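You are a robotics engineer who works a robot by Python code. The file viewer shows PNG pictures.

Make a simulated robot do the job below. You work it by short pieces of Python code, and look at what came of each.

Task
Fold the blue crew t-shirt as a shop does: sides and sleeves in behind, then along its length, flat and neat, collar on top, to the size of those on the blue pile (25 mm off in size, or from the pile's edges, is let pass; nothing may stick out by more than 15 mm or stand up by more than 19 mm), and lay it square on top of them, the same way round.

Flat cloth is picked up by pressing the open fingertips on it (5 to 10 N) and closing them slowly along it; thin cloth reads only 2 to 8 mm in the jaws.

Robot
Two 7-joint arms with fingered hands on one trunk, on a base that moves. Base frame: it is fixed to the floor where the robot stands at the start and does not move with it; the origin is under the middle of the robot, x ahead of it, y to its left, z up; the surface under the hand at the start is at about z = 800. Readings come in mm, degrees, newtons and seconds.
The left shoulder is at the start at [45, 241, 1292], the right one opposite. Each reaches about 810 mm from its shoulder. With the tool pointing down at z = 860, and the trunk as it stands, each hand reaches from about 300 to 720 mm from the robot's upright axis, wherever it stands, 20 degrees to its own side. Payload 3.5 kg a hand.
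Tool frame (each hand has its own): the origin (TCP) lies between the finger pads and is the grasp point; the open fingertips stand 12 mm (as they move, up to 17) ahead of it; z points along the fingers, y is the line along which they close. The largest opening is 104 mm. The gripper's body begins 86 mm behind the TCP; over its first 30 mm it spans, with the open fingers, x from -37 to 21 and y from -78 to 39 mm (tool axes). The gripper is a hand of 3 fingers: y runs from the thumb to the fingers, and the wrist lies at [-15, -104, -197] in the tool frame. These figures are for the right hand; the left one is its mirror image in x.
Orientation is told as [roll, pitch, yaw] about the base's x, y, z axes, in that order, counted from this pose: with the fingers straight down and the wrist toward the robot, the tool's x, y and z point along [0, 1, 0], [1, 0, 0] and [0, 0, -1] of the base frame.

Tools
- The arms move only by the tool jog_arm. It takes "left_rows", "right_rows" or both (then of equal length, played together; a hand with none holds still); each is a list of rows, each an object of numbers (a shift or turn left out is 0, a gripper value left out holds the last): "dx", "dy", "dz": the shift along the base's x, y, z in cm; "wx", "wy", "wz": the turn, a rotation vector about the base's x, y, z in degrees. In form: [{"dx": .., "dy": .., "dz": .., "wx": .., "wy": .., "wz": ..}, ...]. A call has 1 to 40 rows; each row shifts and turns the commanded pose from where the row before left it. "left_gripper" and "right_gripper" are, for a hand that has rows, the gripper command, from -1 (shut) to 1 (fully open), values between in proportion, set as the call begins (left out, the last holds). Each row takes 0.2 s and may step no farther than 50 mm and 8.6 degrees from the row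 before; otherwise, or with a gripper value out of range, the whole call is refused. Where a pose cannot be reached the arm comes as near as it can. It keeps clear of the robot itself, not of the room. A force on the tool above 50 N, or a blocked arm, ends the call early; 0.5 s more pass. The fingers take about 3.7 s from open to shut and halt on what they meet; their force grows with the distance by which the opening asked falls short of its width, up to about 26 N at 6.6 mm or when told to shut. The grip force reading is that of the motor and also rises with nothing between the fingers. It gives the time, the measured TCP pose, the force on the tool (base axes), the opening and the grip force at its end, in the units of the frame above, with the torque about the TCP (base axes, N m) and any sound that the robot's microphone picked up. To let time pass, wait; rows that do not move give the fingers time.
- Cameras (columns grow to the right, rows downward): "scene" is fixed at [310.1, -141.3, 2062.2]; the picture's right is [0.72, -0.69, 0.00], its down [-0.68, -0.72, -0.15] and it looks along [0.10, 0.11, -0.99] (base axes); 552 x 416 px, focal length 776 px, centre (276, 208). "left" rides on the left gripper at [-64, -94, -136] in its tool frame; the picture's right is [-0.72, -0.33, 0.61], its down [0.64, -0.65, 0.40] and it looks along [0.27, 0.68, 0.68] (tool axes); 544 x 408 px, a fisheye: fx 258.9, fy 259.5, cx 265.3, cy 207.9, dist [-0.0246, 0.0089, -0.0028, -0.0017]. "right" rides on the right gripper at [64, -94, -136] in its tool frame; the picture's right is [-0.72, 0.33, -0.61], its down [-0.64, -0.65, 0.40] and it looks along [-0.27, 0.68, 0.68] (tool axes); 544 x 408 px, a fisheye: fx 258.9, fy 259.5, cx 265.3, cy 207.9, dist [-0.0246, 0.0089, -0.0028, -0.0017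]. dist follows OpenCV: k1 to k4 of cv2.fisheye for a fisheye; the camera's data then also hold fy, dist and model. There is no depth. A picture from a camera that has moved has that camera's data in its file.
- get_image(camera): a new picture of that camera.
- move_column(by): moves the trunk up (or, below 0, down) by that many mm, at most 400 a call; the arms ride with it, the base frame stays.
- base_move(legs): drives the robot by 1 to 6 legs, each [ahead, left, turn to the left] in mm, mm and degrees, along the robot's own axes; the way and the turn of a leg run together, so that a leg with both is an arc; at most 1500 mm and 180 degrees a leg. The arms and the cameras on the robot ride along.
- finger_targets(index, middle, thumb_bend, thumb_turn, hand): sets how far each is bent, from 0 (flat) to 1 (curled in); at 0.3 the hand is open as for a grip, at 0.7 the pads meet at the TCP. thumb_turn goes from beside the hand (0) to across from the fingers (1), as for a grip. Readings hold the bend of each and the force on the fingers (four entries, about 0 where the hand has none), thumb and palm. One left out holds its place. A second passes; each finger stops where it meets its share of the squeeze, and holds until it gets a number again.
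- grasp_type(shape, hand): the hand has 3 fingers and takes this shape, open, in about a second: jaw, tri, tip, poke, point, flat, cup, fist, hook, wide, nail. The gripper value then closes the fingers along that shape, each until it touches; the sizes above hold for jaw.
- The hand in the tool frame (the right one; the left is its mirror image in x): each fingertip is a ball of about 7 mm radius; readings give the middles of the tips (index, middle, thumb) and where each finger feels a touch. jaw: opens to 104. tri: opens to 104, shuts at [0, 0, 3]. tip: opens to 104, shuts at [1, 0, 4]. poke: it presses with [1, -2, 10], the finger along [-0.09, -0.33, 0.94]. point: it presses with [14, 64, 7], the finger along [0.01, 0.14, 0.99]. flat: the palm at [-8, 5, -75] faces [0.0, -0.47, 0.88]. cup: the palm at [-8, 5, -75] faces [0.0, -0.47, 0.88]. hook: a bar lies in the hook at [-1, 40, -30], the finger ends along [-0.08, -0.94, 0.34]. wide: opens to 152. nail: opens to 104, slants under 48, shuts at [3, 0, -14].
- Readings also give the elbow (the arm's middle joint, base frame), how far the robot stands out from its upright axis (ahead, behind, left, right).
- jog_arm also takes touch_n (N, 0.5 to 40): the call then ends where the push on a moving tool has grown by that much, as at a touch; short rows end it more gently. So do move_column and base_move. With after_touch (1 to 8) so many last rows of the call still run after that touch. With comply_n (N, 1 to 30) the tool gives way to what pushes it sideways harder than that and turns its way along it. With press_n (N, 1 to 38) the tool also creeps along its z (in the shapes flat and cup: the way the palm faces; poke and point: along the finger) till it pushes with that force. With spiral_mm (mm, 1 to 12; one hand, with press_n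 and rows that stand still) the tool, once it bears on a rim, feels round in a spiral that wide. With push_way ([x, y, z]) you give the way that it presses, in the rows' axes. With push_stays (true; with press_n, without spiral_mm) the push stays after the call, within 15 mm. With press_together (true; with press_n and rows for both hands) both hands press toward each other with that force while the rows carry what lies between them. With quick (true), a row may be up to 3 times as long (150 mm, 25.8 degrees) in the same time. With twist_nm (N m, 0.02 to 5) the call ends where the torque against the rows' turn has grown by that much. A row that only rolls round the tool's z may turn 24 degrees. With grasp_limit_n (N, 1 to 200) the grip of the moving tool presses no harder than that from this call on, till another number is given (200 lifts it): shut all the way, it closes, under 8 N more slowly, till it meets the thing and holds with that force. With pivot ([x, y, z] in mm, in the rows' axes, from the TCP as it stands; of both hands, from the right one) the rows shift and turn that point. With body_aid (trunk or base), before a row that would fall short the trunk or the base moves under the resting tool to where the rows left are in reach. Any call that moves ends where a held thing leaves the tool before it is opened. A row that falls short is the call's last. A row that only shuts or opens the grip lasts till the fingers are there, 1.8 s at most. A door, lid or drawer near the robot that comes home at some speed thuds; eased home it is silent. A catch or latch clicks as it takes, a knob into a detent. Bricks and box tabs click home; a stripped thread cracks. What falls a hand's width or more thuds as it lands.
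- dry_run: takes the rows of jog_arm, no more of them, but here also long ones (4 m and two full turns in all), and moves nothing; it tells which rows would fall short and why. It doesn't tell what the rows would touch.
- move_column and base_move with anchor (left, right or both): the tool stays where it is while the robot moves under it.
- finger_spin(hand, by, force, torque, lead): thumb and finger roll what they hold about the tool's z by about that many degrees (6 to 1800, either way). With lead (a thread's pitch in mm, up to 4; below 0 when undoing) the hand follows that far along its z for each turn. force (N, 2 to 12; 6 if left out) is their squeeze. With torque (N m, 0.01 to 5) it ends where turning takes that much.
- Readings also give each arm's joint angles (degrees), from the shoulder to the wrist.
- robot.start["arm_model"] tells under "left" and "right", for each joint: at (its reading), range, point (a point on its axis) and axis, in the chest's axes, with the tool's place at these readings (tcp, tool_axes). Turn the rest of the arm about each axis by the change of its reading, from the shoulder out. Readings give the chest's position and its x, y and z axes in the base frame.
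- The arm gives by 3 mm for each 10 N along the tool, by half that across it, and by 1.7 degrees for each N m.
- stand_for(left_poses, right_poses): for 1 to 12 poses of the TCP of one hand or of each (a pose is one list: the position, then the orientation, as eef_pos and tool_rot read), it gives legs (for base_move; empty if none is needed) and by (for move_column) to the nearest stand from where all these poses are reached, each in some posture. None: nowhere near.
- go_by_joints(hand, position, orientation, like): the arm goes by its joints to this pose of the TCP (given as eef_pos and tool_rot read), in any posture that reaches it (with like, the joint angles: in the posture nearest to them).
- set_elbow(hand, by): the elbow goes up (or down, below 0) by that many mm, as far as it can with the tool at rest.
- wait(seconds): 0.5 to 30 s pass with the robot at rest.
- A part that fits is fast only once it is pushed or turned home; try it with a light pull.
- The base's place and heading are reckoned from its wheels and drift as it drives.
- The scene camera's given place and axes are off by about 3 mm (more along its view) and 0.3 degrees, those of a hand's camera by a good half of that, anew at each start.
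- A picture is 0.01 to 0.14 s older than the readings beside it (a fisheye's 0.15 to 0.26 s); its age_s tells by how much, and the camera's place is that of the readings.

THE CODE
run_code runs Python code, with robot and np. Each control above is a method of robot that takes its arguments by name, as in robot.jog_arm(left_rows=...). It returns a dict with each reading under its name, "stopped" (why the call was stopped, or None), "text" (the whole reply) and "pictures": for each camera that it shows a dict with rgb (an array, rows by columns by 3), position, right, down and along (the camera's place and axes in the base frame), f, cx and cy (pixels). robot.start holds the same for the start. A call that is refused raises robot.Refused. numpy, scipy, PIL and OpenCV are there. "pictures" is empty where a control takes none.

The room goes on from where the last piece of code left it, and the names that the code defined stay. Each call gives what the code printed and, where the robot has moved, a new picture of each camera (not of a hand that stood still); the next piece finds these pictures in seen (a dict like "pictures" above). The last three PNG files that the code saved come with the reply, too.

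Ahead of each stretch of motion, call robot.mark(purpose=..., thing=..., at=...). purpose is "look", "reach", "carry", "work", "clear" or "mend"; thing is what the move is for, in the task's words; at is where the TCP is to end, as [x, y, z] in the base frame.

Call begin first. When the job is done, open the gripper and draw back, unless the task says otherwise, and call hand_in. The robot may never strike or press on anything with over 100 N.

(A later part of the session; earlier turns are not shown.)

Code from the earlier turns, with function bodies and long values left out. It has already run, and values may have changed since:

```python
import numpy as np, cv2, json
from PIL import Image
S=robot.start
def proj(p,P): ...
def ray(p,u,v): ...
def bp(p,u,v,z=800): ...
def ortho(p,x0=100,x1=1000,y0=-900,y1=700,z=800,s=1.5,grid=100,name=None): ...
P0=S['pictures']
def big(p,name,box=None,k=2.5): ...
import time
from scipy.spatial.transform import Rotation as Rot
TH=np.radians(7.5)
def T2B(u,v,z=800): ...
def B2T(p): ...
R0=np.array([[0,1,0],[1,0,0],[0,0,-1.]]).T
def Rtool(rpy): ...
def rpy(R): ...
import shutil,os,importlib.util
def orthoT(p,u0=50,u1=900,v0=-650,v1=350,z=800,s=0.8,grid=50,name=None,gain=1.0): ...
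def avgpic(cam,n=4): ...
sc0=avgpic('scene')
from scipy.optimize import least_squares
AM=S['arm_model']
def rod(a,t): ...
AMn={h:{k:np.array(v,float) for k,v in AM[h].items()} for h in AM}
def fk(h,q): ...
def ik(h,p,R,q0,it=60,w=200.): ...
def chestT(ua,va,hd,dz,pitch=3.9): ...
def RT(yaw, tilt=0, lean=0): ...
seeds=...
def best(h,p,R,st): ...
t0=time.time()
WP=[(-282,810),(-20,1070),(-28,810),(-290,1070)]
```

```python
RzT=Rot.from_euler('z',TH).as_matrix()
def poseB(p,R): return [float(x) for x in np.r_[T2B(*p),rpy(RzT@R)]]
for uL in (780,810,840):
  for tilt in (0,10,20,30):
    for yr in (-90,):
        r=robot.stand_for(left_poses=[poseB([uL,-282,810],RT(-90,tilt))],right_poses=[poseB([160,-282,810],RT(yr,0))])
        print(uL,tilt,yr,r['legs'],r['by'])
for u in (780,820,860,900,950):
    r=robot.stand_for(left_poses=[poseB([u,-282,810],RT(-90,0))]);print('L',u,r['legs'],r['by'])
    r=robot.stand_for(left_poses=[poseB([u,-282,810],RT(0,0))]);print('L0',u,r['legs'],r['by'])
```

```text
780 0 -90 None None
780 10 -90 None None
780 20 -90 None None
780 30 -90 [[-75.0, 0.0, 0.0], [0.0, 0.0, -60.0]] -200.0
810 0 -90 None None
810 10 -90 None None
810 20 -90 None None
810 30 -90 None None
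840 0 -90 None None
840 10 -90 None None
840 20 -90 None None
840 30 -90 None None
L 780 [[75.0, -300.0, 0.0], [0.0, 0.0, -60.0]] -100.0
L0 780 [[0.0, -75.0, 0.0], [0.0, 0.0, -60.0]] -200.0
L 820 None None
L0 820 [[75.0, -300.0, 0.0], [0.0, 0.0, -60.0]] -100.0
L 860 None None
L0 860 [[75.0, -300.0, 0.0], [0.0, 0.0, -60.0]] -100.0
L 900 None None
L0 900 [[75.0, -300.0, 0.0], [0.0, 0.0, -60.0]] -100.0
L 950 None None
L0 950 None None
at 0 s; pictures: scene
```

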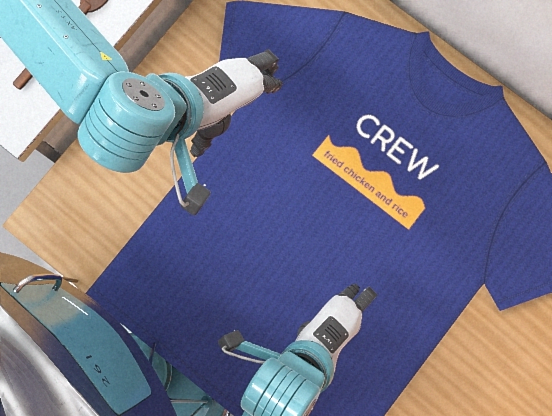

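```python
LAST=dict(S)
def cur(h): return np.array(LAST[h+'_eef_pos'],float),Rtool(LAST[h+'_tool_rot'])
def row(dp,dw): return dict(dx=float(dp[0]/10),dy=float(dp[1]/10),dz=float(dp[2]/10),wx=float(dw[0]),wy=float(dw[1]),wz=float(dw[2]))
def longrows(p0,Ra,p1,Rb,n=4):
    dw=Rot.from_matrix(Rb@Ra.T).as_rotvec(degrees=True)
    return [row((p1-p0)/n,dw/n) for i in range(n)]
def emul(p,R,st):
    c,Rc=chestT(*st);c0=np.array(LAST['chest position']);Rc0=np.array(LAST['chest axes']).T
    return c0+Rc0@Rc.T@(np.array(p,float)-c),Rc0@Rc.T@R
def test(st,L=None,R=None):
    kw={}
    for h,t in (('left',L),('right',R)):
        if t is None: continue
        p,Rr=emul(t[0],t[1],st);p0,Ra=cur(h);kw[h+'_rows']=longrows(p0,Ra,p,Rr)
    return robot.dry_run(**kw)
r=test((30,0,-70,-200),([780,-282,810],RT(-90,15)),([160,-282,810],RT(-90,0)));print(r)
for st in [(30,0,-70,-200),(30,50,-70,-200),(30,50,-80,-200),(30,100,-80,-200),(30,100,-90,-200),(30,0,-60,-200),(30,50,-75,-130)]:
    print(st)
    print('  L',test(st,L=([780,-282,810],RT(-90,15)))['text'][:400])
    print('  R',test(st,R=([160,-282,810],RT(-90,0)))['text'][:400])
```

```text
{'stopped': None, 'text': "right hand would fall short: row 4 (row 4: the arm would meet the robot's body; short by 44.0 mm and 4.0 degrees; the last pose is in reach with the trunk moved by -50.0 mm; with body_aid the robot looks for a place from which the rows are in reach)\nleft fingertips at the last pose, as now bent (base frame): [[580.0, 584.0, 1005.0], [586.0, 599.0, 1009.0], [472.0, 629.0, 1008.0]]\nright fingertips at the last pose, as now bent (base frame): [[371.0, 12.0, 1007.0], [366.0, -5.0, 1006.0], [259.0, 46.0, 1008.0]]", 'right hand would fall short': "row 4 (row 4: the arm would meet the robot's body; short by 44.0 mm and 4.0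 degrees; the last pose is in reach with the trunk moved by -50.0 mm; with body_aid the robot looks for a place from which the rows are in reach)", 'left fingertips at the last pose, as now bent (base frame)': [[580.0, 584.0, 1005.0], [586.0, 599.0, 1009.0], [472.0, 629.0, 1008.0]], 'right fingertips at the last pose, as now bent (base frame)': [[371.0, 12.0, 1007.0], [366.0, -5.0, 1006.0], [259.0, 46.0, 1008.0]], 'pictures': {}}
(30, 0, -70, -200)
  L every row is in reach
left fingertips at the last pose, as now bent (base frame): [[580.0, 584.0, 1005.0], [586.0, 599.0, 1009.0], [472.0, 629.0, 1008.0]]
  R right hand would fall short: row 4 (row 4: the arm would meet the robot's body; short by 44.0 mm and 4.0 degrees; the last pose is in reach with the trunk moved by -50.0 mm; with body_aid the robot looks for a place from which the rows are in reach)
right fingertips at the last pose, as now bent (base frame): [[371.0, 12.0, 1007.0], [366.0, -5.0, 1006.0], [259.0, 46.0, 1008.0]]
(30, 50, -70, -200)
  L every row is in reach
left fingertips at the last pose, as now bent (base frame): [[627.0, 567.0, 1005.0], [633.0, 582.0, 1009.0], [518.0, 612.0, 1008.0]]
  R every row is in reach
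right fingertips at the last pose, as now bent (base frame): [[418.0, -6.0, 1007.0], [413.0, -22.0, 1006.0], [306.0, 29.0, 1008.0]]
(30, 50, -80, -200)
  L every row is in reach
left fingertips at the last pose, as now bent (base frame): [[519.0, 666.0, 1005.0], [523.0, 682.0, 1009.0], [404.0, 692.0, 1008.0]]
  R every row is in reach
right fingertips at the last pose, as now bent (base frame): [[413.0, 66.0, 1007.0], [411.0, 49.0, 1006.0], [297.0, 80.0, 1008.0]]
(30, 100, -80, -200)
  L every row is in reach
left fingertips at the last pose, as now bent (base frame): [[568.0, 657.0, 1005.0], [572.0, 674.0, 1009.0], [454.0, 683.0, 1008.0]]
  R every row is in reach
right fingertips at the last pose, as now bent (base frame): [[462.0, 58.0, 1007.0], [460.0, 41.0, 1006.0], [346.0, 72.0, 1008.0]]
(30, 100, -90, -200)
  L every row is in reach
left fingertips at the last pose, as now bent (base frame): [[445.0, 745.0, 1005.0], [446.0, 762.0, 1009.0], [328.0, 750.0, 1008.0]]
  R every row is in reach
right fingertips at the last pose, as now bent (base frame): [[445.0, 136.0, 1007.0], [446.0, 119.0, 1006.0], [328.0, 130.0, 1008.0]]
(30, 0, -60, -200)
  L every row is in reach
left fingertips at the last pose, as now bent (base frame): [[672.0, 475.0, 1005.0], [681.0, 489.0, 1009.0], [574.0, 539.0, 1008.0]]
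  R right hand would fall short: row 4 (row 4: the arm would meet the robot's body; short by 15.0 mm and 3.0 degrees; the last pose is in reach with the trunk moved by -50.0 mm; with body_aid the robot looks for a place from which the rows are in reach)
right fingertips at the last pose, as now bent (base frame): [[368.0, -52.0, 1007.0], [360.0, -68.0, 1006.0], [263.0, 1.0, 1008.0]]
(30, 50, -75, -130)
  L every row is in reach
left fingertips at the last pose, as now bent (base frame): [[575.0, 619.0, 935.0], [580.0, 635.0, 939.0], [463.0, 654.0, 938.0]]
  R every row is in reach
right fingertips at the last pose, as now bent (base frame): [[417.0, 31.0, 937.0], [414.0, 14.0, 936.0], [303.0, 55.0, 938.0]]
at 0 s; pictures: scene
```

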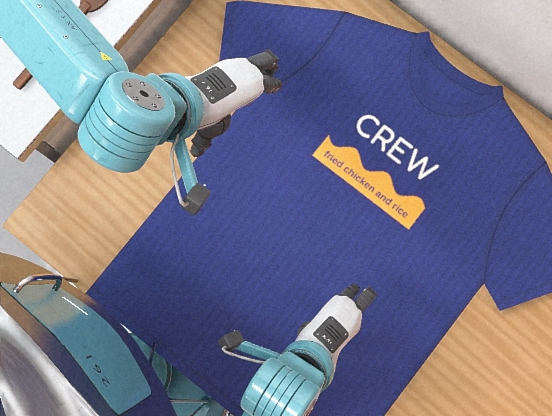

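```python
def ok(r): 
    t=r['text'].split('\n')[0]
    return 'ok' if t.startswith('every') else t[t.find('(')+1:][:70]
for ua in (10,-20):
  for hd in (-75,-85):
    for va in (50,90):
      for dz in (-120,-200):
        st=(ua,va,hd,dz)
        c,Rc=chestT(*st)
        q,e,el=best('left',[782,-282,805],RT(-90,15),st)
        print(st,'elbow',q[3].round(),el.round(),'L',ok(test(st,L=([782,-282,805],RT(-90,15)))),'| R',ok(test(st,R=([160,-282,805],RT(-90,0)))))
```

```text
(10, 50, -75, -120) elbow 24.0 [ 524.  -31. 1089.] L ok | R ok
(10, 50, -75, -200) elbow 43.0 [ 547.   11. 1058.] L ok | R ok
(10, 90, -75, -120) elbow 11.0 [ 501.  -34. 1082.] L row 4: the arm is stretched; short by 19.0 mm and 1.0 degrees; the las | R ok
(10, 90, -75, -200) elbow 23.0 [ 524.  -13. 1046.] L ok | R ok
(10, 50, -85, -120) elbow 42.0 [ 547.  -22. 1121.] L ok | R ok
(10, 50, -85, -200) elbow 54.0 [ 555.   12. 1078.] L ok | R ok
(10, 90, -85, -120) elbow 26.0 [ 529.  -30. 1097.] L ok | R ok
(10, 90, -85, -200) elbow 44.0 [ 549.    9. 1068.] L ok | R ok
(-20, 50, -75, -120) elbow 4.0 [ 471.  -73. 1081.] L row 4: the arm is stretched; short by 27.0 mm and 1.0 degrees; the las | R ok
(-20, 50, -75, -200) elbow 11.0 [ 492.  -56. 1044.] L row 4: the arm is stretched; short by 6.0 mm and 0.0 degrees; the last | R ok
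(-20, 90, -75, -120) elbow 4.0 [ 464.  -45. 1081.] L row 4: the arm is stretched; short by 48.0 mm and 1.0 degrees; the las | R ok
(-20, 90, -75, -200) elbow 4.0 [ 482.  -39. 1062.] L row 4: the arm is stretched; short by 29.0 mm and 1.0 degrees; the las | R ok
(-20, 50, -85, -120) elbow 11.0 [ 492.  -76. 1082.] L row 4: the arm is stretched; short by 8.0 mm and 0.0 degrees; the last | R ok
(-20, 50, -85, -200) elbow 35.0 [ 519.  -27. 1067.] L ok | R ok
(-20, 90, -85, -120) elbow 11.0 [ 483.  -56. 1083.] L row 4: the arm is stretched; short by 25.0 mm and 1.0 degrees; the las | R ok
(-20, 90, -85, -200) elbow 11.0 [ 493.  -57. 1044.] L row 4: the arm is stretched; short by 4.0 mm and 0.0 degrees; the last | R ok
at 0 s; pictures: scene
```

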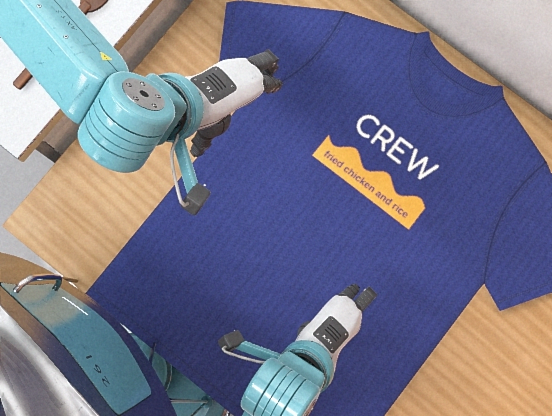

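```python
def upd(r,show=True):
    global LAST
    LAST.update({k:v for k,v in r.items() if k!='pictures'})
    if show:
        print('t',r.get('time'),'stopped',r.get('stopped'),'base',LAST.get('robot x, y, heading'),'chest',LAST['chest position'])
        for h in ('left','right'):
            print(' ',h,'T',B2T(LAST[h+'_eef_pos']).round(1),'rot',LAST[h+'_tool_rot'],'F',LAST[h+'_contact_force'],'w',LAST[h+'_gripper_width'],'gf',LAST[h+'_grasp_force'],'elb',B2T(LAST[h+'_elbow']).round())
    return r
def twist_to(u,v,hd):
    x,y,h=LAST['robot x, y, heading'];P=T2B(u,v);t=np.radians(hd+np.degrees(TH)-h)
    hr=np.radians(h);d=np.array([[np.cos(hr),np.sin(hr)],[-np.sin(hr),np.cos(hr)]])@(P[:2]-[x,y])
    if abs(t)>1e-4:
        V=np.array([[np.sin(t),-(1-np.cos(t))],[1-np.cos(t),np.sin(t)]])/t;d=np.linalg.solve(V,d)
    return [float(d[0]),float(d[1]),float(np.degrees(t))]
tw=twist_to(0,60,-85);print(tw)
robot.mark(purpose='reach',thing='blue crew t-shirt',at=[float(x) for x in T2B(782,-282,810)])
r=upd(robot.base_move(legs=[[0.48*x for x in tw]]))
print(r['text'])
L1=avgpic('left');R1=avgpic('right')
orthoT(L1,150,900,-1400,-500,z=850,s=1,name='a.png')
```

```text
[-51.11983157367397, 40.940926266630726, -77.4]
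t 2.0 stopped None base [-15.1, 25.0, -38.0] chest [2.1, 10.4, 1293.3]
  left T [ 335.4 -246.1 1202.6] rot [0.1, 0.1, -38.2] F [0.0, -0.2, 0.2] w 103.7 gf 0.0 elb [ 460.   41. 1352.]
  right T [ 100.9 -365.3  993. ] rot [0.0, 0.0, -38.2] F [-0.1, 0.0, -0.1] w 103.7 gf 0.1 elb [-169. -229.  995.]
time: 2.0
left_eef_pos: [364.7, -200.2, 1202.6]
left_tool_rot: [0.1, 0.1, -38.2]
left_contact_force: [0.0, -0.2, 0.2]
left_wrist_torque: [0.04, 0.01, 0.01]
left_gripper_width: 103.7
left_grasp_force: 0.0
left_shape: jaw
left_bend: [0.3, 0.3, 0.3, 0.97]
left_finger forces: [0.0, 0.1, 0.1, 0.0, 0.0, 0.0]
left_fingertips: [[-5.5, 58.3, 3.4], [11.2, 59.0, 4.2], [0.3, -58.7, 2.6]]
left_joint angles: [105.2, 26.5, -80.3, 117.1, 68.5, -98.3, 87.1]
left_elbow: [451.0, 101.0, 1352.0]
right_eef_pos: [147.7, -349.0, 993.0]
right_tool_rot: [0.0, 0.0, -38.2]
right_contact_force: [-0.1, 0.0, -0.1]
right_wrist_torque: [0.01, 0.01, -0.01]
right_gripper_width: 103.7
right_grasp_force: 0.1
right_shape: jaw
right_bend: [0.3, 0.3, 0.3, 0.97]
right_finger forces: [0.1, 0.0, 0.1, 0.1, 0.0, 0.1]
right_fingertips: [[5.7, 58.4, 2.8], [-10.7, 59.2, 4.6], [0.5, -58.7, 1.8]]
right_joint angles: [4.4, 10.8, -13.8, 143.3, 0.3, -105.5, 17.5]
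right_elbow: [-138.0, -249.0, 995.0]
trunk travel left (down, up): [-387.0, 367.0]
robot x, y, heading: [-15.1, 25.0, -38.0]
stands out: [520.0, 240.0, 410.0, 350.0]
chest position: [2.1, 10.4, 1293.3]
chest axes: [[0.7831, -0.6182, -0.0683], [0.6196, 0.7849, 0.0], [0.0537, -0.0423, 0.9977]]
at 2 s; pictures: scene, right, left, a.png
```

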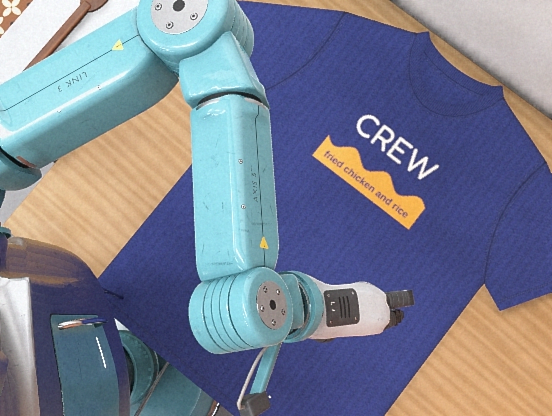

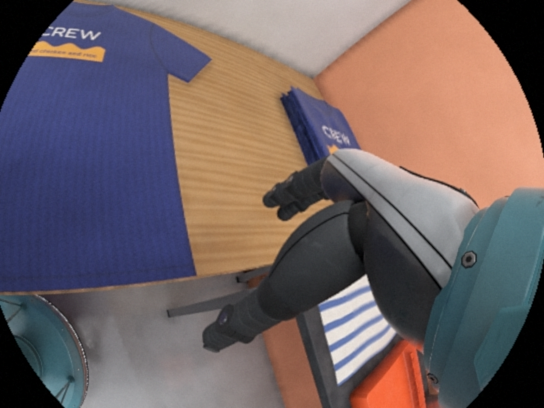

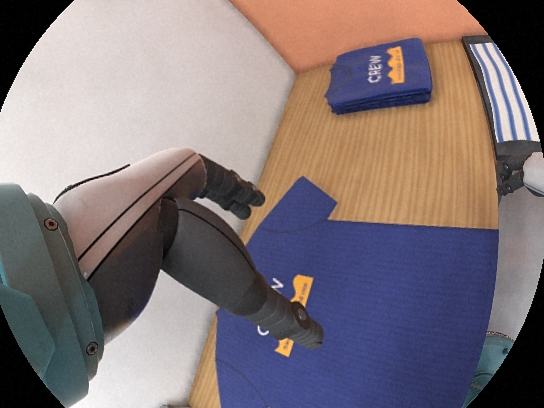

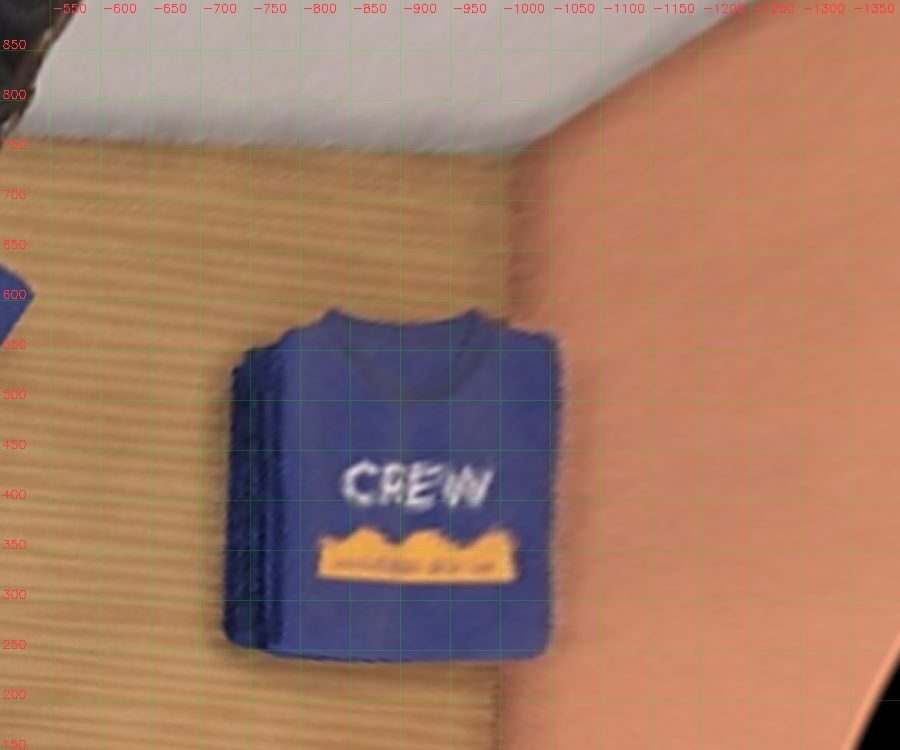

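```python
big(L1,'a.png',(280,10,544,200),5)
big(R1,'b.png',k=2.5)
orthoT(L1,-200,900,-1200,200,z=800,s=1.2,name='c.png')
```

```text
at 2 s; pictures: a.png, b.png, c.png
```

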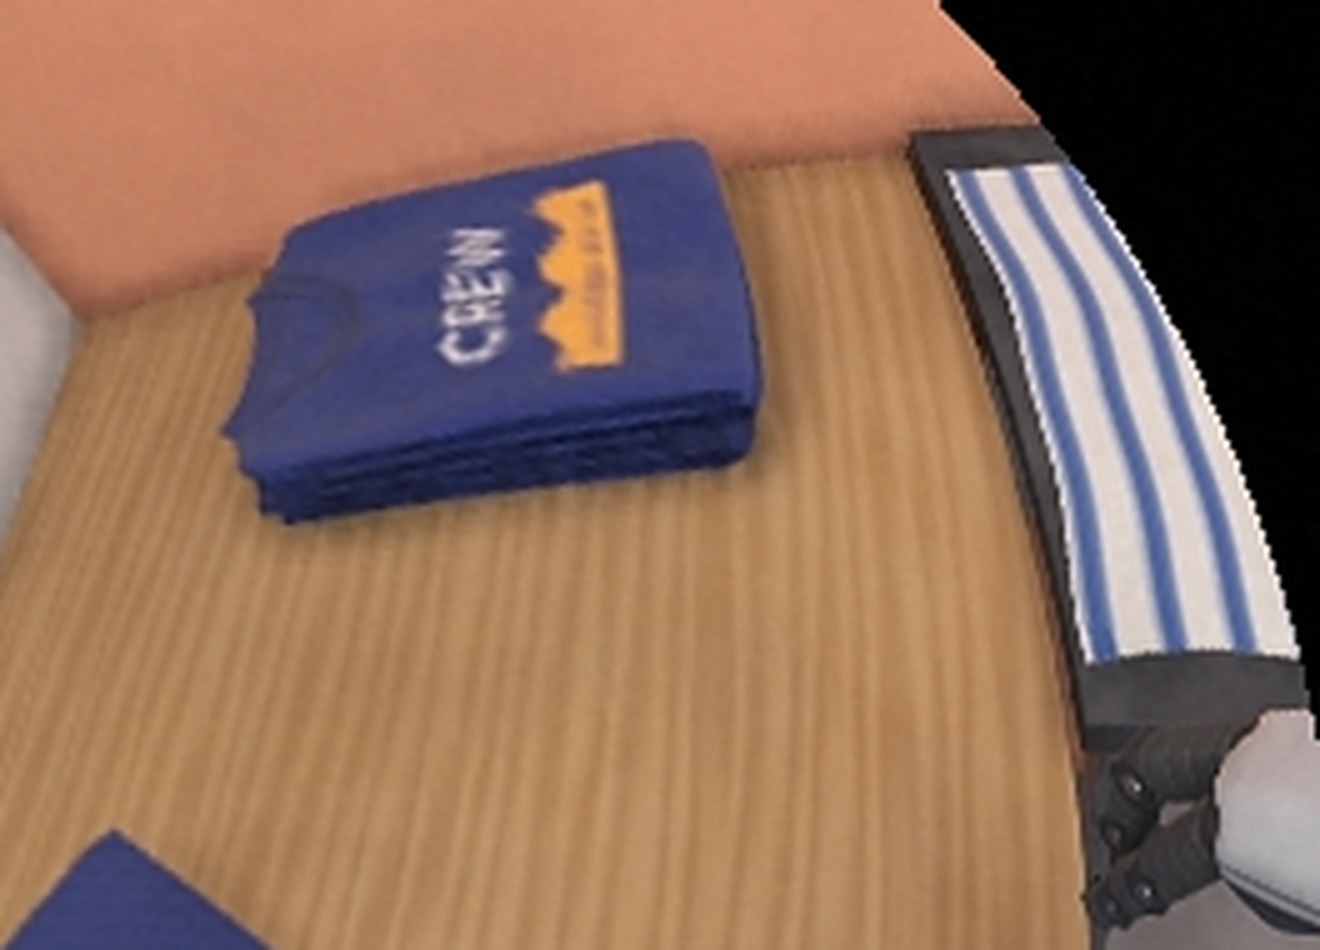

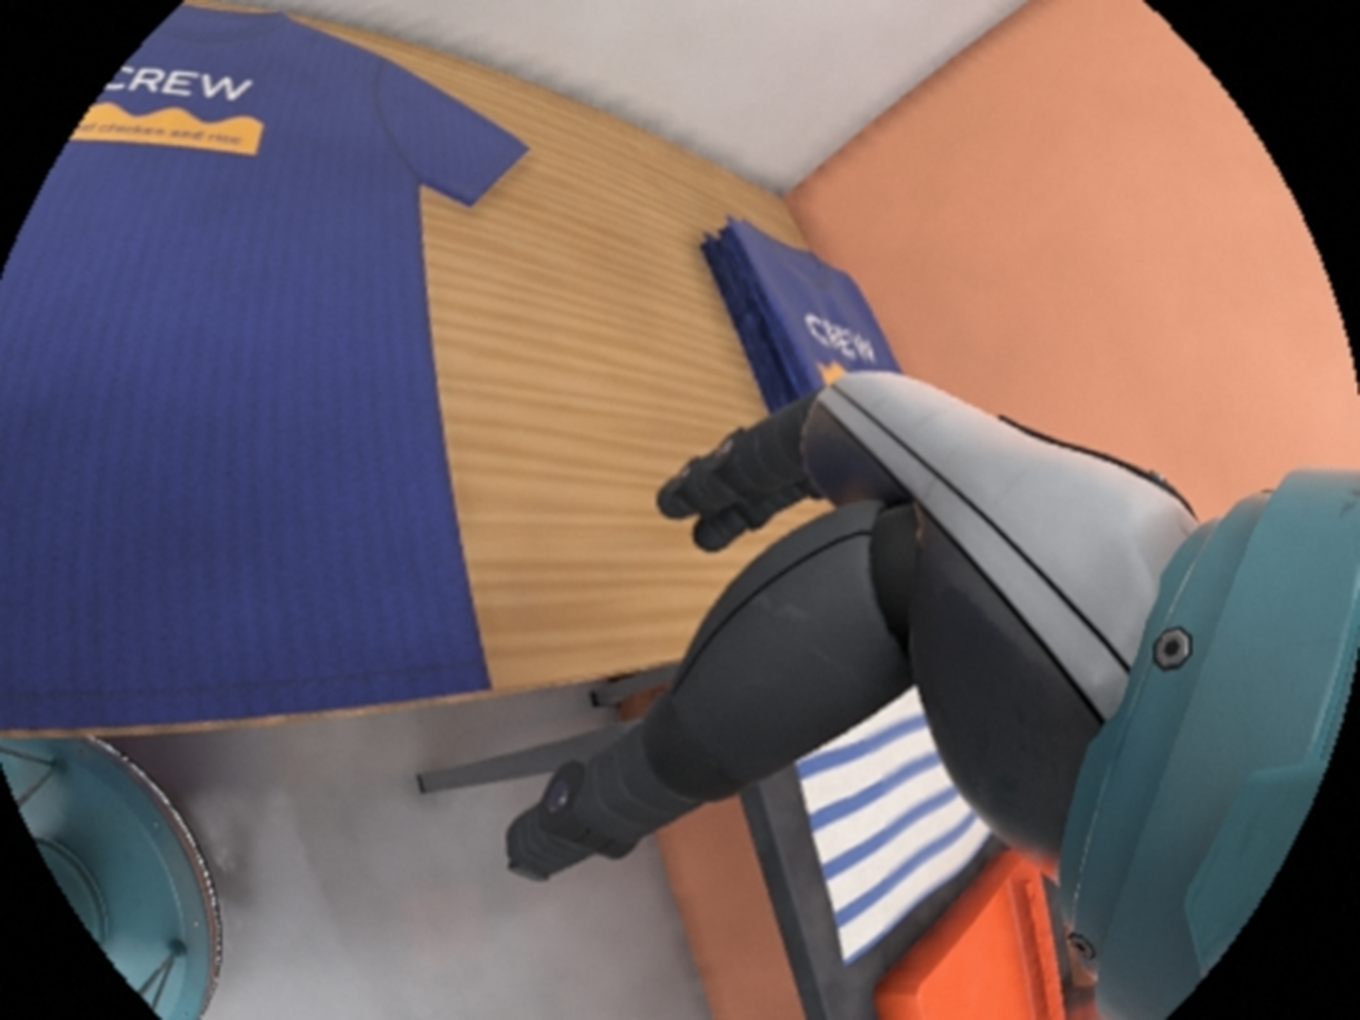

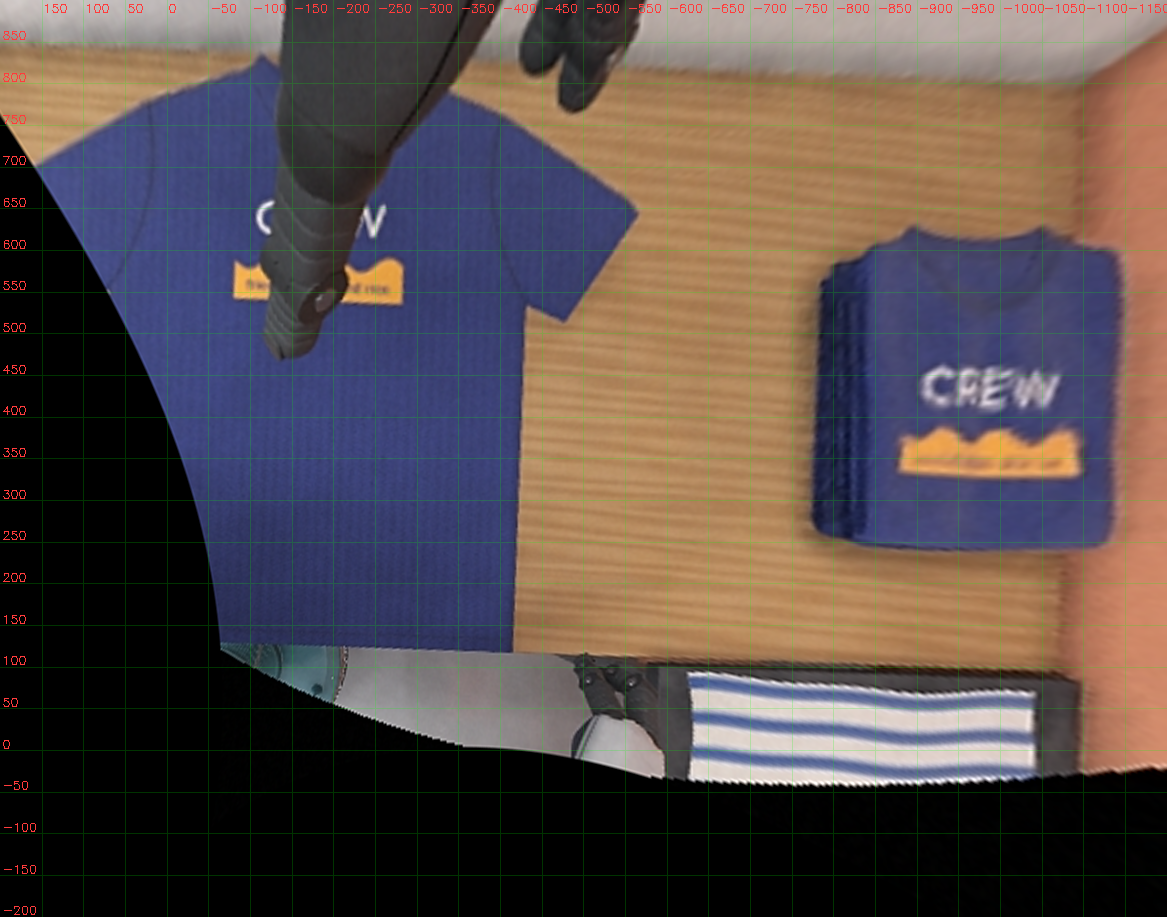

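```python
from scipy import ndimage as ndi
def classes(rgb):
    f=rgb.astype(float);r,g,b=f[...,0],f[...,1],f[...,2];s=r+g+b+1
    t=(b-r)/s
    blue=(t>0.12)&((b-g)/s>0.11)&(s>90)
    wood=(t<-0.10)&(s>230)&((g-b)/s>0.05)
    return np.clip(t/0.15,-1,1),blue,wood
def feat(p):
    t,blue,wood=classes(p['rgb'])
    valid=ndi.binary_closing(blue|wood,iterations=2);valid=ndi.binary_erosion(valid,iterations=2)
    return t,valid
def corr_pic(p,c):
    # c=(dx,dy,dth deg): true = Rz(dth)*reckoned + d
    Rz=Rot.from_euler('z',c[2],degrees=True).as_matrix();q=dict(p)
    q['position']=Rz@np.array(p['position'])+[c[0],c[1],0]
    for k in ('right','down','along'):q[k]=Rz@np.array(p[k])
    return q
def samp(img,p,P,order=1):
    uv=proj(p,P)-0.5
    return ndi.map_coordinates(img.astype(float),[uv[:,1],uv[:,0]],order=order,cval=0)
def register(refs,pics,c0=(0,0,0),box=(140,835,-1000,260),z=802):
    U,V=np.meshgrid(np.arange(box[0],box[1],3.),np.arange(box[2],box[3],3.),indexing='ij')
    P=np.stack([U*np.cos(TH)-V*np.sin(TH),U*np.sin(TH)+V*np.cos(TH),np.full_like(U,z)],-1).reshape(-1,3)
    num=np.zeros(len(P));den=np.zeros(len(P))
    for rp in refs:
        t,v=feat(rp);vv=samp(v,rp,P)>0.99;num+=vv*samp(t,rp,P);den+=vv
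    rv=(den>0).reshape(U.shape);rt=(num/np.maximum(den,1)).reshape(U.shape)
    F=[feat(p) for p in pics];c=np.array(c0,float)
    for sg in (6,3,1):
        def res(c):
            out=[]
            for p,(t,v) in zip(pics,F):
                q=corr_pic(p,c);m=samp(v,q,P).reshape(U.shape)*rv
                d=(samp(t,q,P).reshape(U.shape)-rt)*m
                out.append(ndi.gaussian_filter(d,sg)[::2,::2].ravel())
            return np.concatenate(out)
        s=least_squares(res,c,x_scale=[1,1,0.1],diff_step=None,jac=lambda c:np.stack([(res(c+d)-res(c-d))/(2*np.abs(d).sum()) for d in np.diag([1,1,.1])],1),max_nfev=8);c=s.x
    return c,s.cost
cs,_=register([P0['left'],P0['right']],[sc0],box=(140,835,-600,260));print('scene',cs)
SC=lambda p:corr_pic(p,cs)
refs0=[SC(sc0),P0['left'],P0['right']]
for p in ([L1],[R1],[L1,R1]): print(register(refs0,p,(0,15,2),box=(140,835,-600,260)))
c1,_=register(refs0,[L1,R1],(0,15,2),box=(140,835,-600,260))
L1c=corr_pic(L1,c1);R1c=corr_pic(R1,c1)
orthoT(L1c,-300,900,-1200,200,z=800,s=1.2,name='a.png');orthoT(R1c,-300,900,-1200,200,z=800,s=1.2,name='b.png')
```

```text
scene [-2.63782525 -3.15311091 -0.12575641]
(array([-4.20257194,  0.79520168,  2.44862145]), np.float64(7.649611364480807))
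(array([5.6669224 , 2.17347843, 1.56163846]), np.float64(31.073158141812073))
(array([0.51545623, 1.17952927, 2.03873219]), np.float64(151.48162511768584))
at 2 s; pictures: a.png, b.png
```

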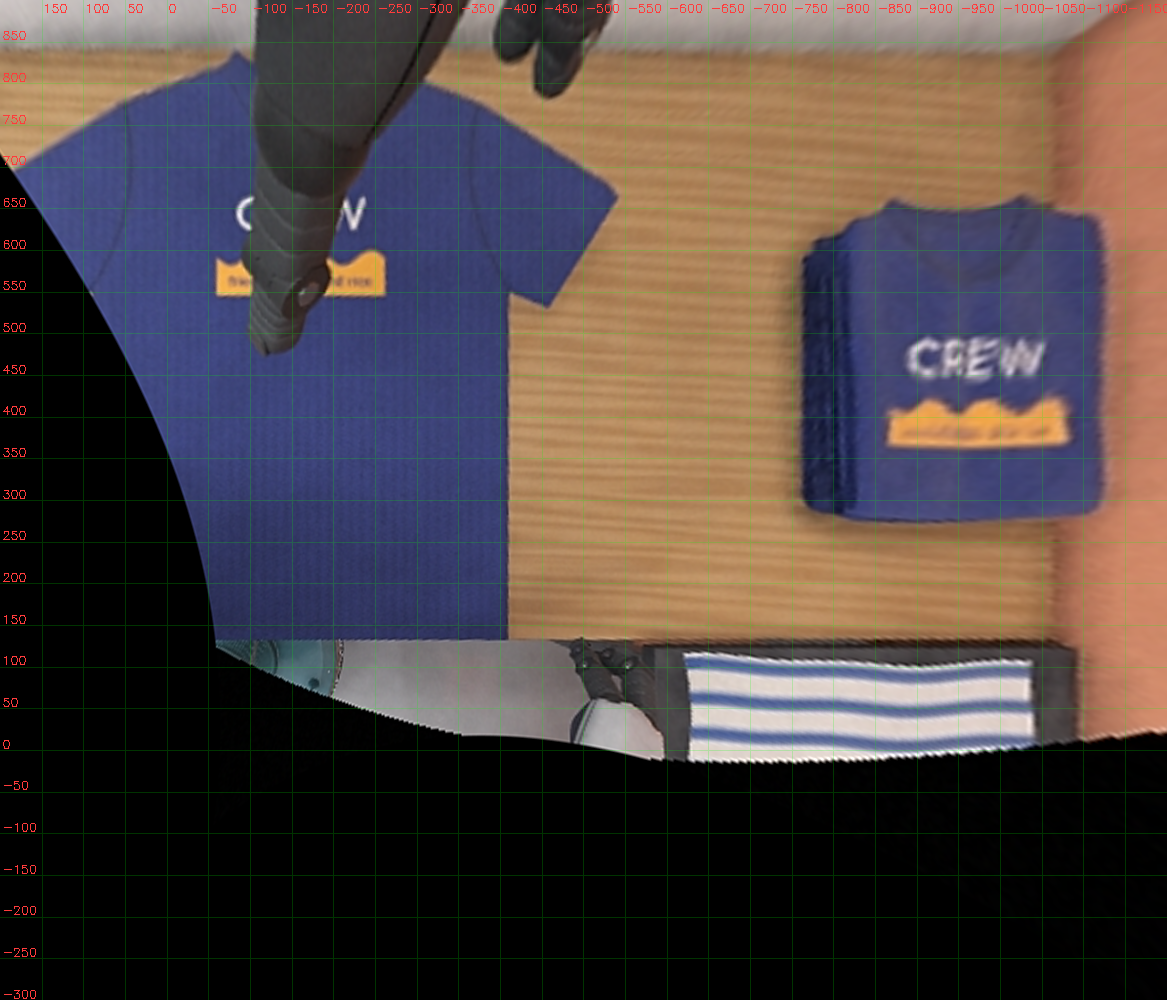

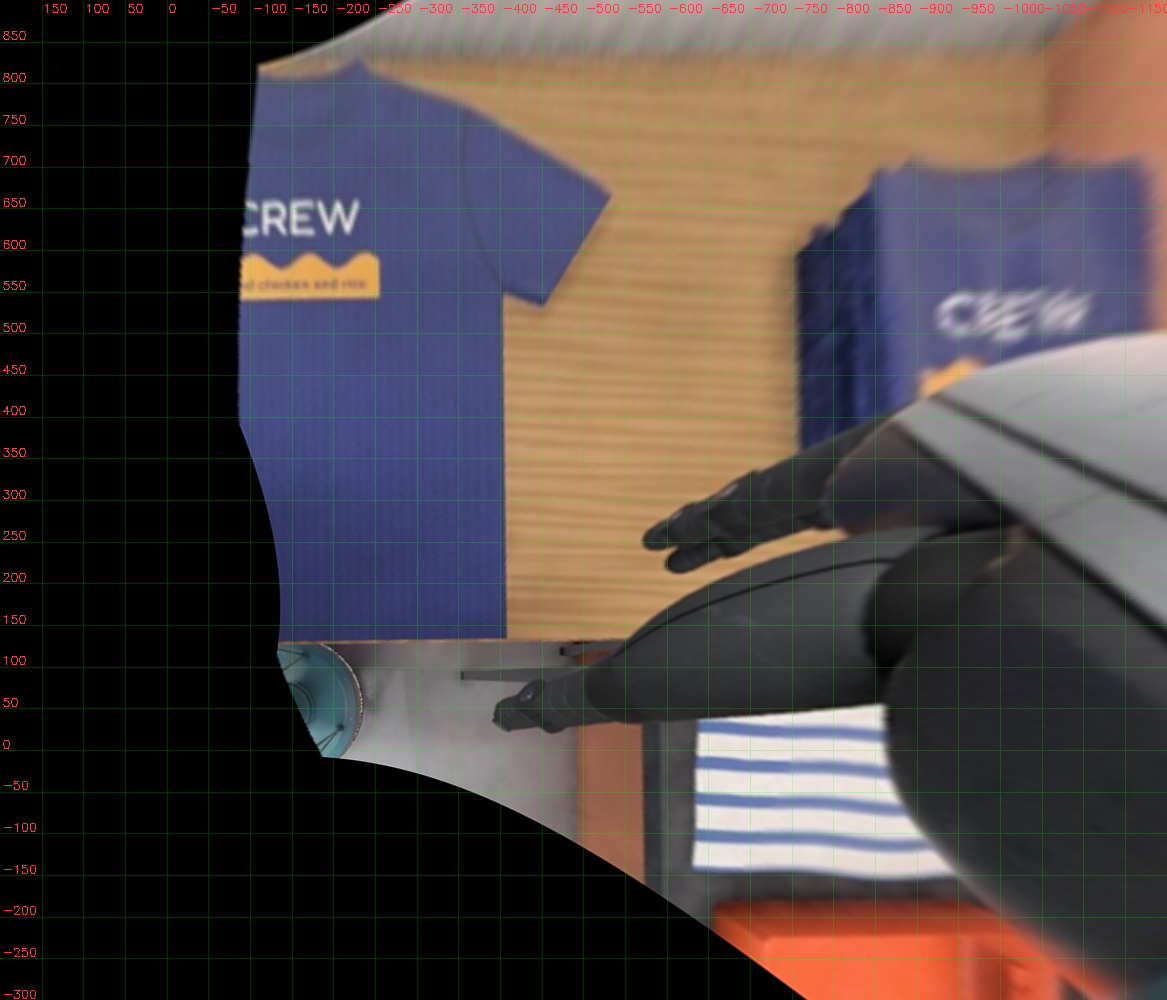

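```python
def tri(obs):
    A=np.zeros((3,3));b=np.zeros(3)
    for p,P in obs:
        o=np.array(p['position']);d=T2B(*P)-o;d/=np.linalg.norm(d);M=np.eye(3)-np.outer(d,d);A+=M;b+=M@o
    return B2T(np.linalg.solve(A,b)).round(1)
print(B2T(L1c['position']),B2T(R1c['position']))
print('tipL',tri([(L1c,(661,-869)),(R1c,(712,-891))]),'tipR',tri([(L1c,(665,-1028)),(R1c,(715,-1058))]))
print('C',tri([(L1c,(468,-889)),(R1c,(522,-926))]),'W',tri([(L1c,(491,-1051)),(R1c,(542,-1110))]))
print('sleeve tip',tri([(L1c,(663,-541)),(R1c,(666,-531))]))
ims=[orthoT(p,230,680,-1100,-700,z=848,s=0.8,gain=1.5) for p in (L1c,R1c,P0['right'])]
Image.fromarray(np.hstack(ims)).save('a.png')
```

```text
[ 233.05321427 -214.99580761 1337.9       ] [  90.35303324 -249.16974994 1128.7       ]
tipL [ 623.3 -804.8  848. ] tipR [ 628.  -951.2  846.8]
C [ 442.9 -807.9  860.6] W [ 463.9 -962.   856.9]
sleeve tip [ 658.5 -532.3  805.4]
at 2 s; pictures: a.png
```

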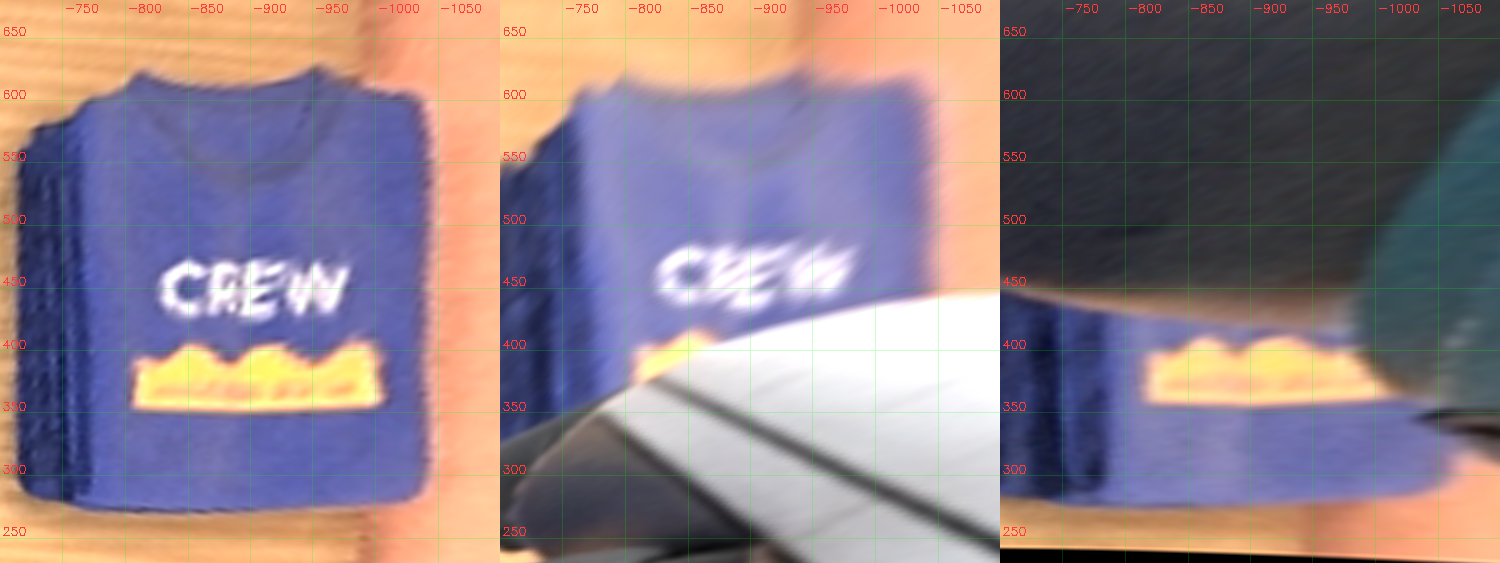

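```python
CORR=np.array(c1)
def RzC(): return Rot.from_euler('z',CORR[2],degrees=True).as_matrix()
def W2R(p): return RzC().T@(T2B(*p)-[CORR[0],CORR[1],0])      # true table -> reckoned base
def R2W(p): return B2T(RzC()@np.array(p,float)+[CORR[0],CORR[1],0])
def W2Rr(R): return RzC().T@RzT@R
def R2Wr(R): return RzT.T@RzC()@R
def baseW():
    x,y,h=LAST['robot x, y, heading'];p=R2W([x,y,0]);return np.array([p[0],p[1],h+CORR[2]-np.degrees(TH)])
def curW(h):
    p,R=cur(h);return R2W(p),R2Wr(R)
def upd(r,show=True):
    LAST.update({k:v for k,v in r.items() if k!='pictures'})
    if show:
        print('t',r.get('time'),'stopped',r.get('stopped'),'baseW',baseW().round(1),'chest',R2W(LAST['chest position']).round(),'pitch',round(-np.degrees(np.arcsin(LAST['chest axes'][0][2])),1))
        for h in ('left','right'):
            p,R=curW(h)
            print(' ',h,p.round(1),'rot',rpy(R).round(1),'F',(RzT.T@RzC()@np.array(LAST[h+'_contact_force'])).round(1),'w',LAST[h+'_gripper_width'],'gf',LAST[h+'_grasp_force'],'elb',R2W(LAST[h+'_elbow']).round(),'q',np.round(LAST[h+'_joint angles']).astype(int))
    return r
def twist_to(u,v,hd):
    b=baseW();t=np.radians(hd-b[2]);hr=np.radians(b[2])
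    d=np.array([[np.cos(hr),np.sin(hr)],[-np.sin(hr),np.cos(hr)]])@(np.array([u,v])-b[:2])
    if abs(t)>1e-4:
        V=np.array([[np.sin(t),-(1-np.cos(t))],[1-np.cos(t),np.sin(t)]])/t;d=np.linalg.solve(V,d)
    return [float(d[0]),float(d[1]),float(np.degrees(t))]
def mark(purpose,p,thing='blue crew t-shirt'): robot.mark(purpose=purpose,thing=thing,at=[float(x) for x in W2R(p)])
print(baseW());tw=twist_to(0,48,-86.5);print(tw)
mark('reach',(782,-294,810))
r=upd(robot.base_move(legs=[tw]))
L2=avgpic('left');R2=avgpic('right');sc2=avgpic('scene')
c2=CORR+[0,0,2.2]
for p in ([L2],[R2],[L2,R2]): print(register(refs0,p,c2,box=(140,835,-600,260),z=804))
big(sc2,'a.png',k=2)
```

```text
[-11.98713067  27.42578663 -43.46126781]
[-13.898440427236107, 20.031293118678068, -43.038732194778945]
t 8.2 stopped stopped in leg 1: the robot was blocked (the scanner: something stands in the base's way); the commanded pose is now the measured one baseW [ -7.2  43.3 -69.7] chest [-1.000e+00  1.800e+01  1.293e+03] pitch 3.9
  left [ 197.3 -351.2 1202.7] rot [  0.   0. -70.] F [ 0.3 -0.2  0.1] w 103.7 gf 0.1 elb [ 429. -140. 1352.] q [105  26 -80 117  68 -98  87]
  right [ -65.5 -364.1  993. ] rot [  0.    0.  -69.9] F [0.1 0.8 0.1] w 103.7 gf 0.1 elb [-256. -129.  995.] q [   4   11  -14  143    0 -106   18]
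(array([-5.0790765 ,  3.7018498 ,  2.56422151]), np.float64(2.197842934806886))
(array([6.3347981 , 2.34168193, 2.13895791]), np.float64(1.2349209511409927))
(array([-5.10577052, -0.86996412,  2.76773299]), np.float64(33.32980237075335))
at 8 s; pictures: scene, right, left, a.png
```

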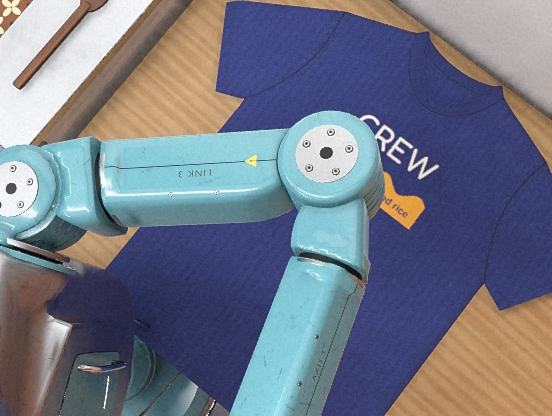

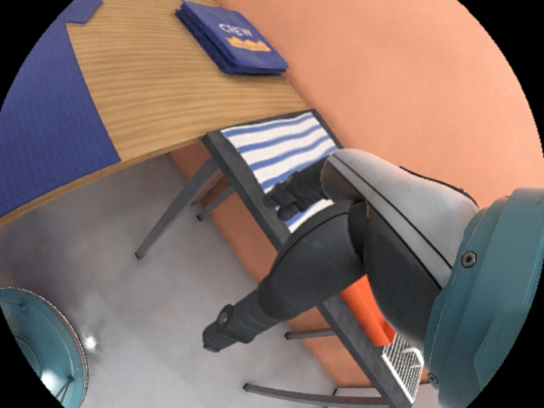

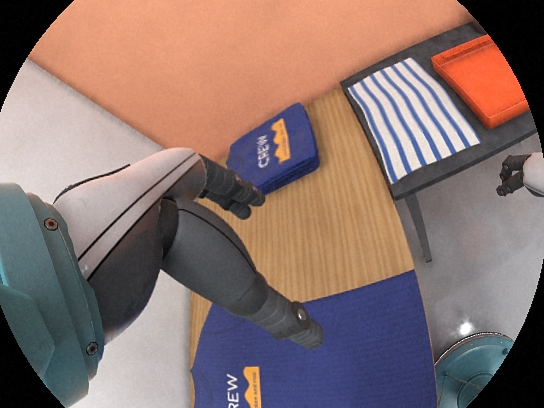

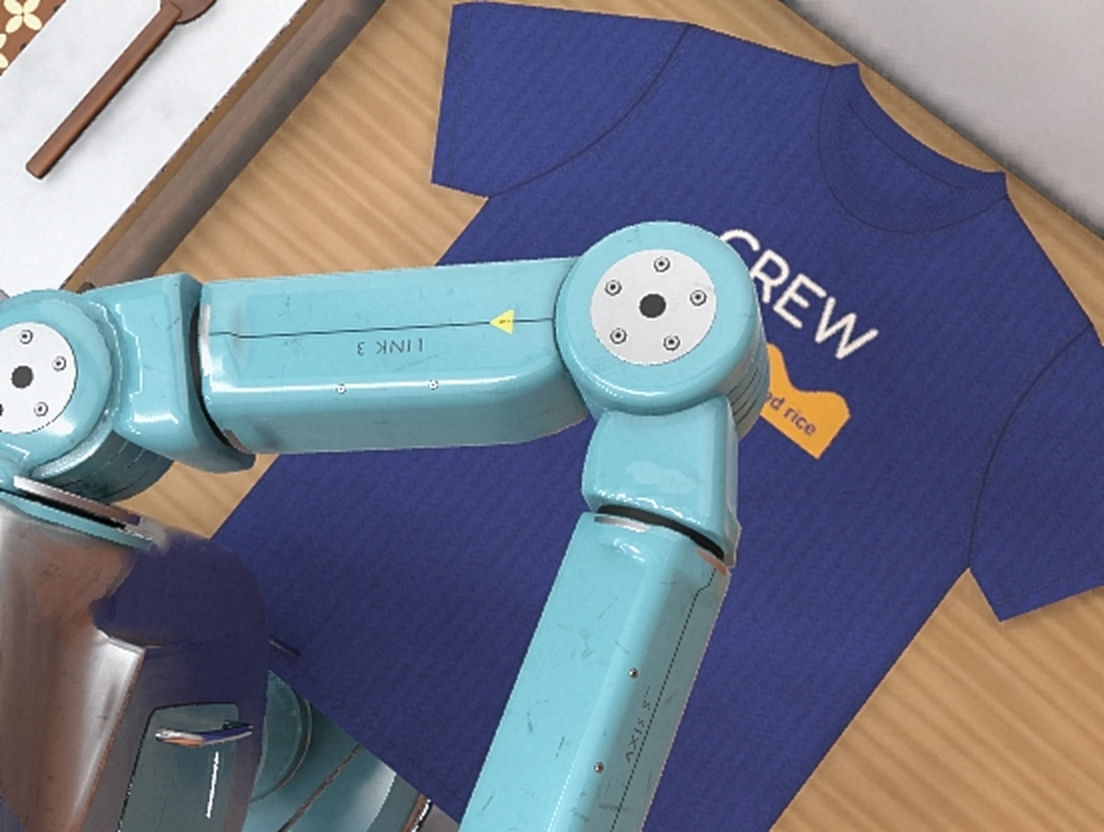

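```python
CORR=np.array([0.5,2.0,2.4])
print(baseW())
for st in [(-7,43,-69.3,-200),(-7,43,-69.3,-260),(-10,30,-80,-200),(-10,30,-87,-200),(-10,30,-87,-160),(0,20,-87,-160)]:
    for tilt in (15,22):
        print(st,tilt,'L',ok(test(st,L=([782,-294,805],RT(-90,tilt)))),'| R',ok(test(st,R=([160,-294,805],RT(-90,0)))))
ims=[orthoT(corr_pic(p,CORR),-900,500,-1200,400,z=0,s=2.4,grid=100) for p in (L2,R2)]
Image.fromarray(np.hstack(ims)).save('a.png')
orthoT(corr_pic(L2,CORR),-700,900,-1200,200,z=800,s=1.5,grid=100,name='b.png')
orthoT(corr_pic(R2,CORR),-700,900,-1200,200,z=800,s=1.5,grid=100,name='c.png')
```

```text
[ -7.3251753   44.10307533 -69.3       ]
(-7, 43, -69.3, -200) 15 L row 4: the arm is stretched; short by 11.0 mm and 0.0 degrees; the las | R ok
(-7, 43, -69.3, -200) 22 L ok | R ok
(-7, 43, -69.3, -260) 15 L row 4: the arm is stretched; short by 5.0 mm and 0.0 degrees; the last | R ok
(-7, 43, -69.3, -260) 22 L ok | R ok
(-10, 30, -80, -200) 15 L ok | R ok
(-10, 30, -80, -200) 22 L ok | R ok
(-10, 30, -87, -200) 15 L ok | R ok
(-10, 30, -87, -200) 22 L ok | R ok
(-10, 30, -87, -160) 15 L ok | R ok
(-10, 30, -87, -160) 22 L ok | R ok
(0, 20, -87, -160) 15 L ok | R ok
(0, 20, -87, -160) 22 L ok | R ok
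at 8 s; pictures: scene, a.png, b.png, c.png
```

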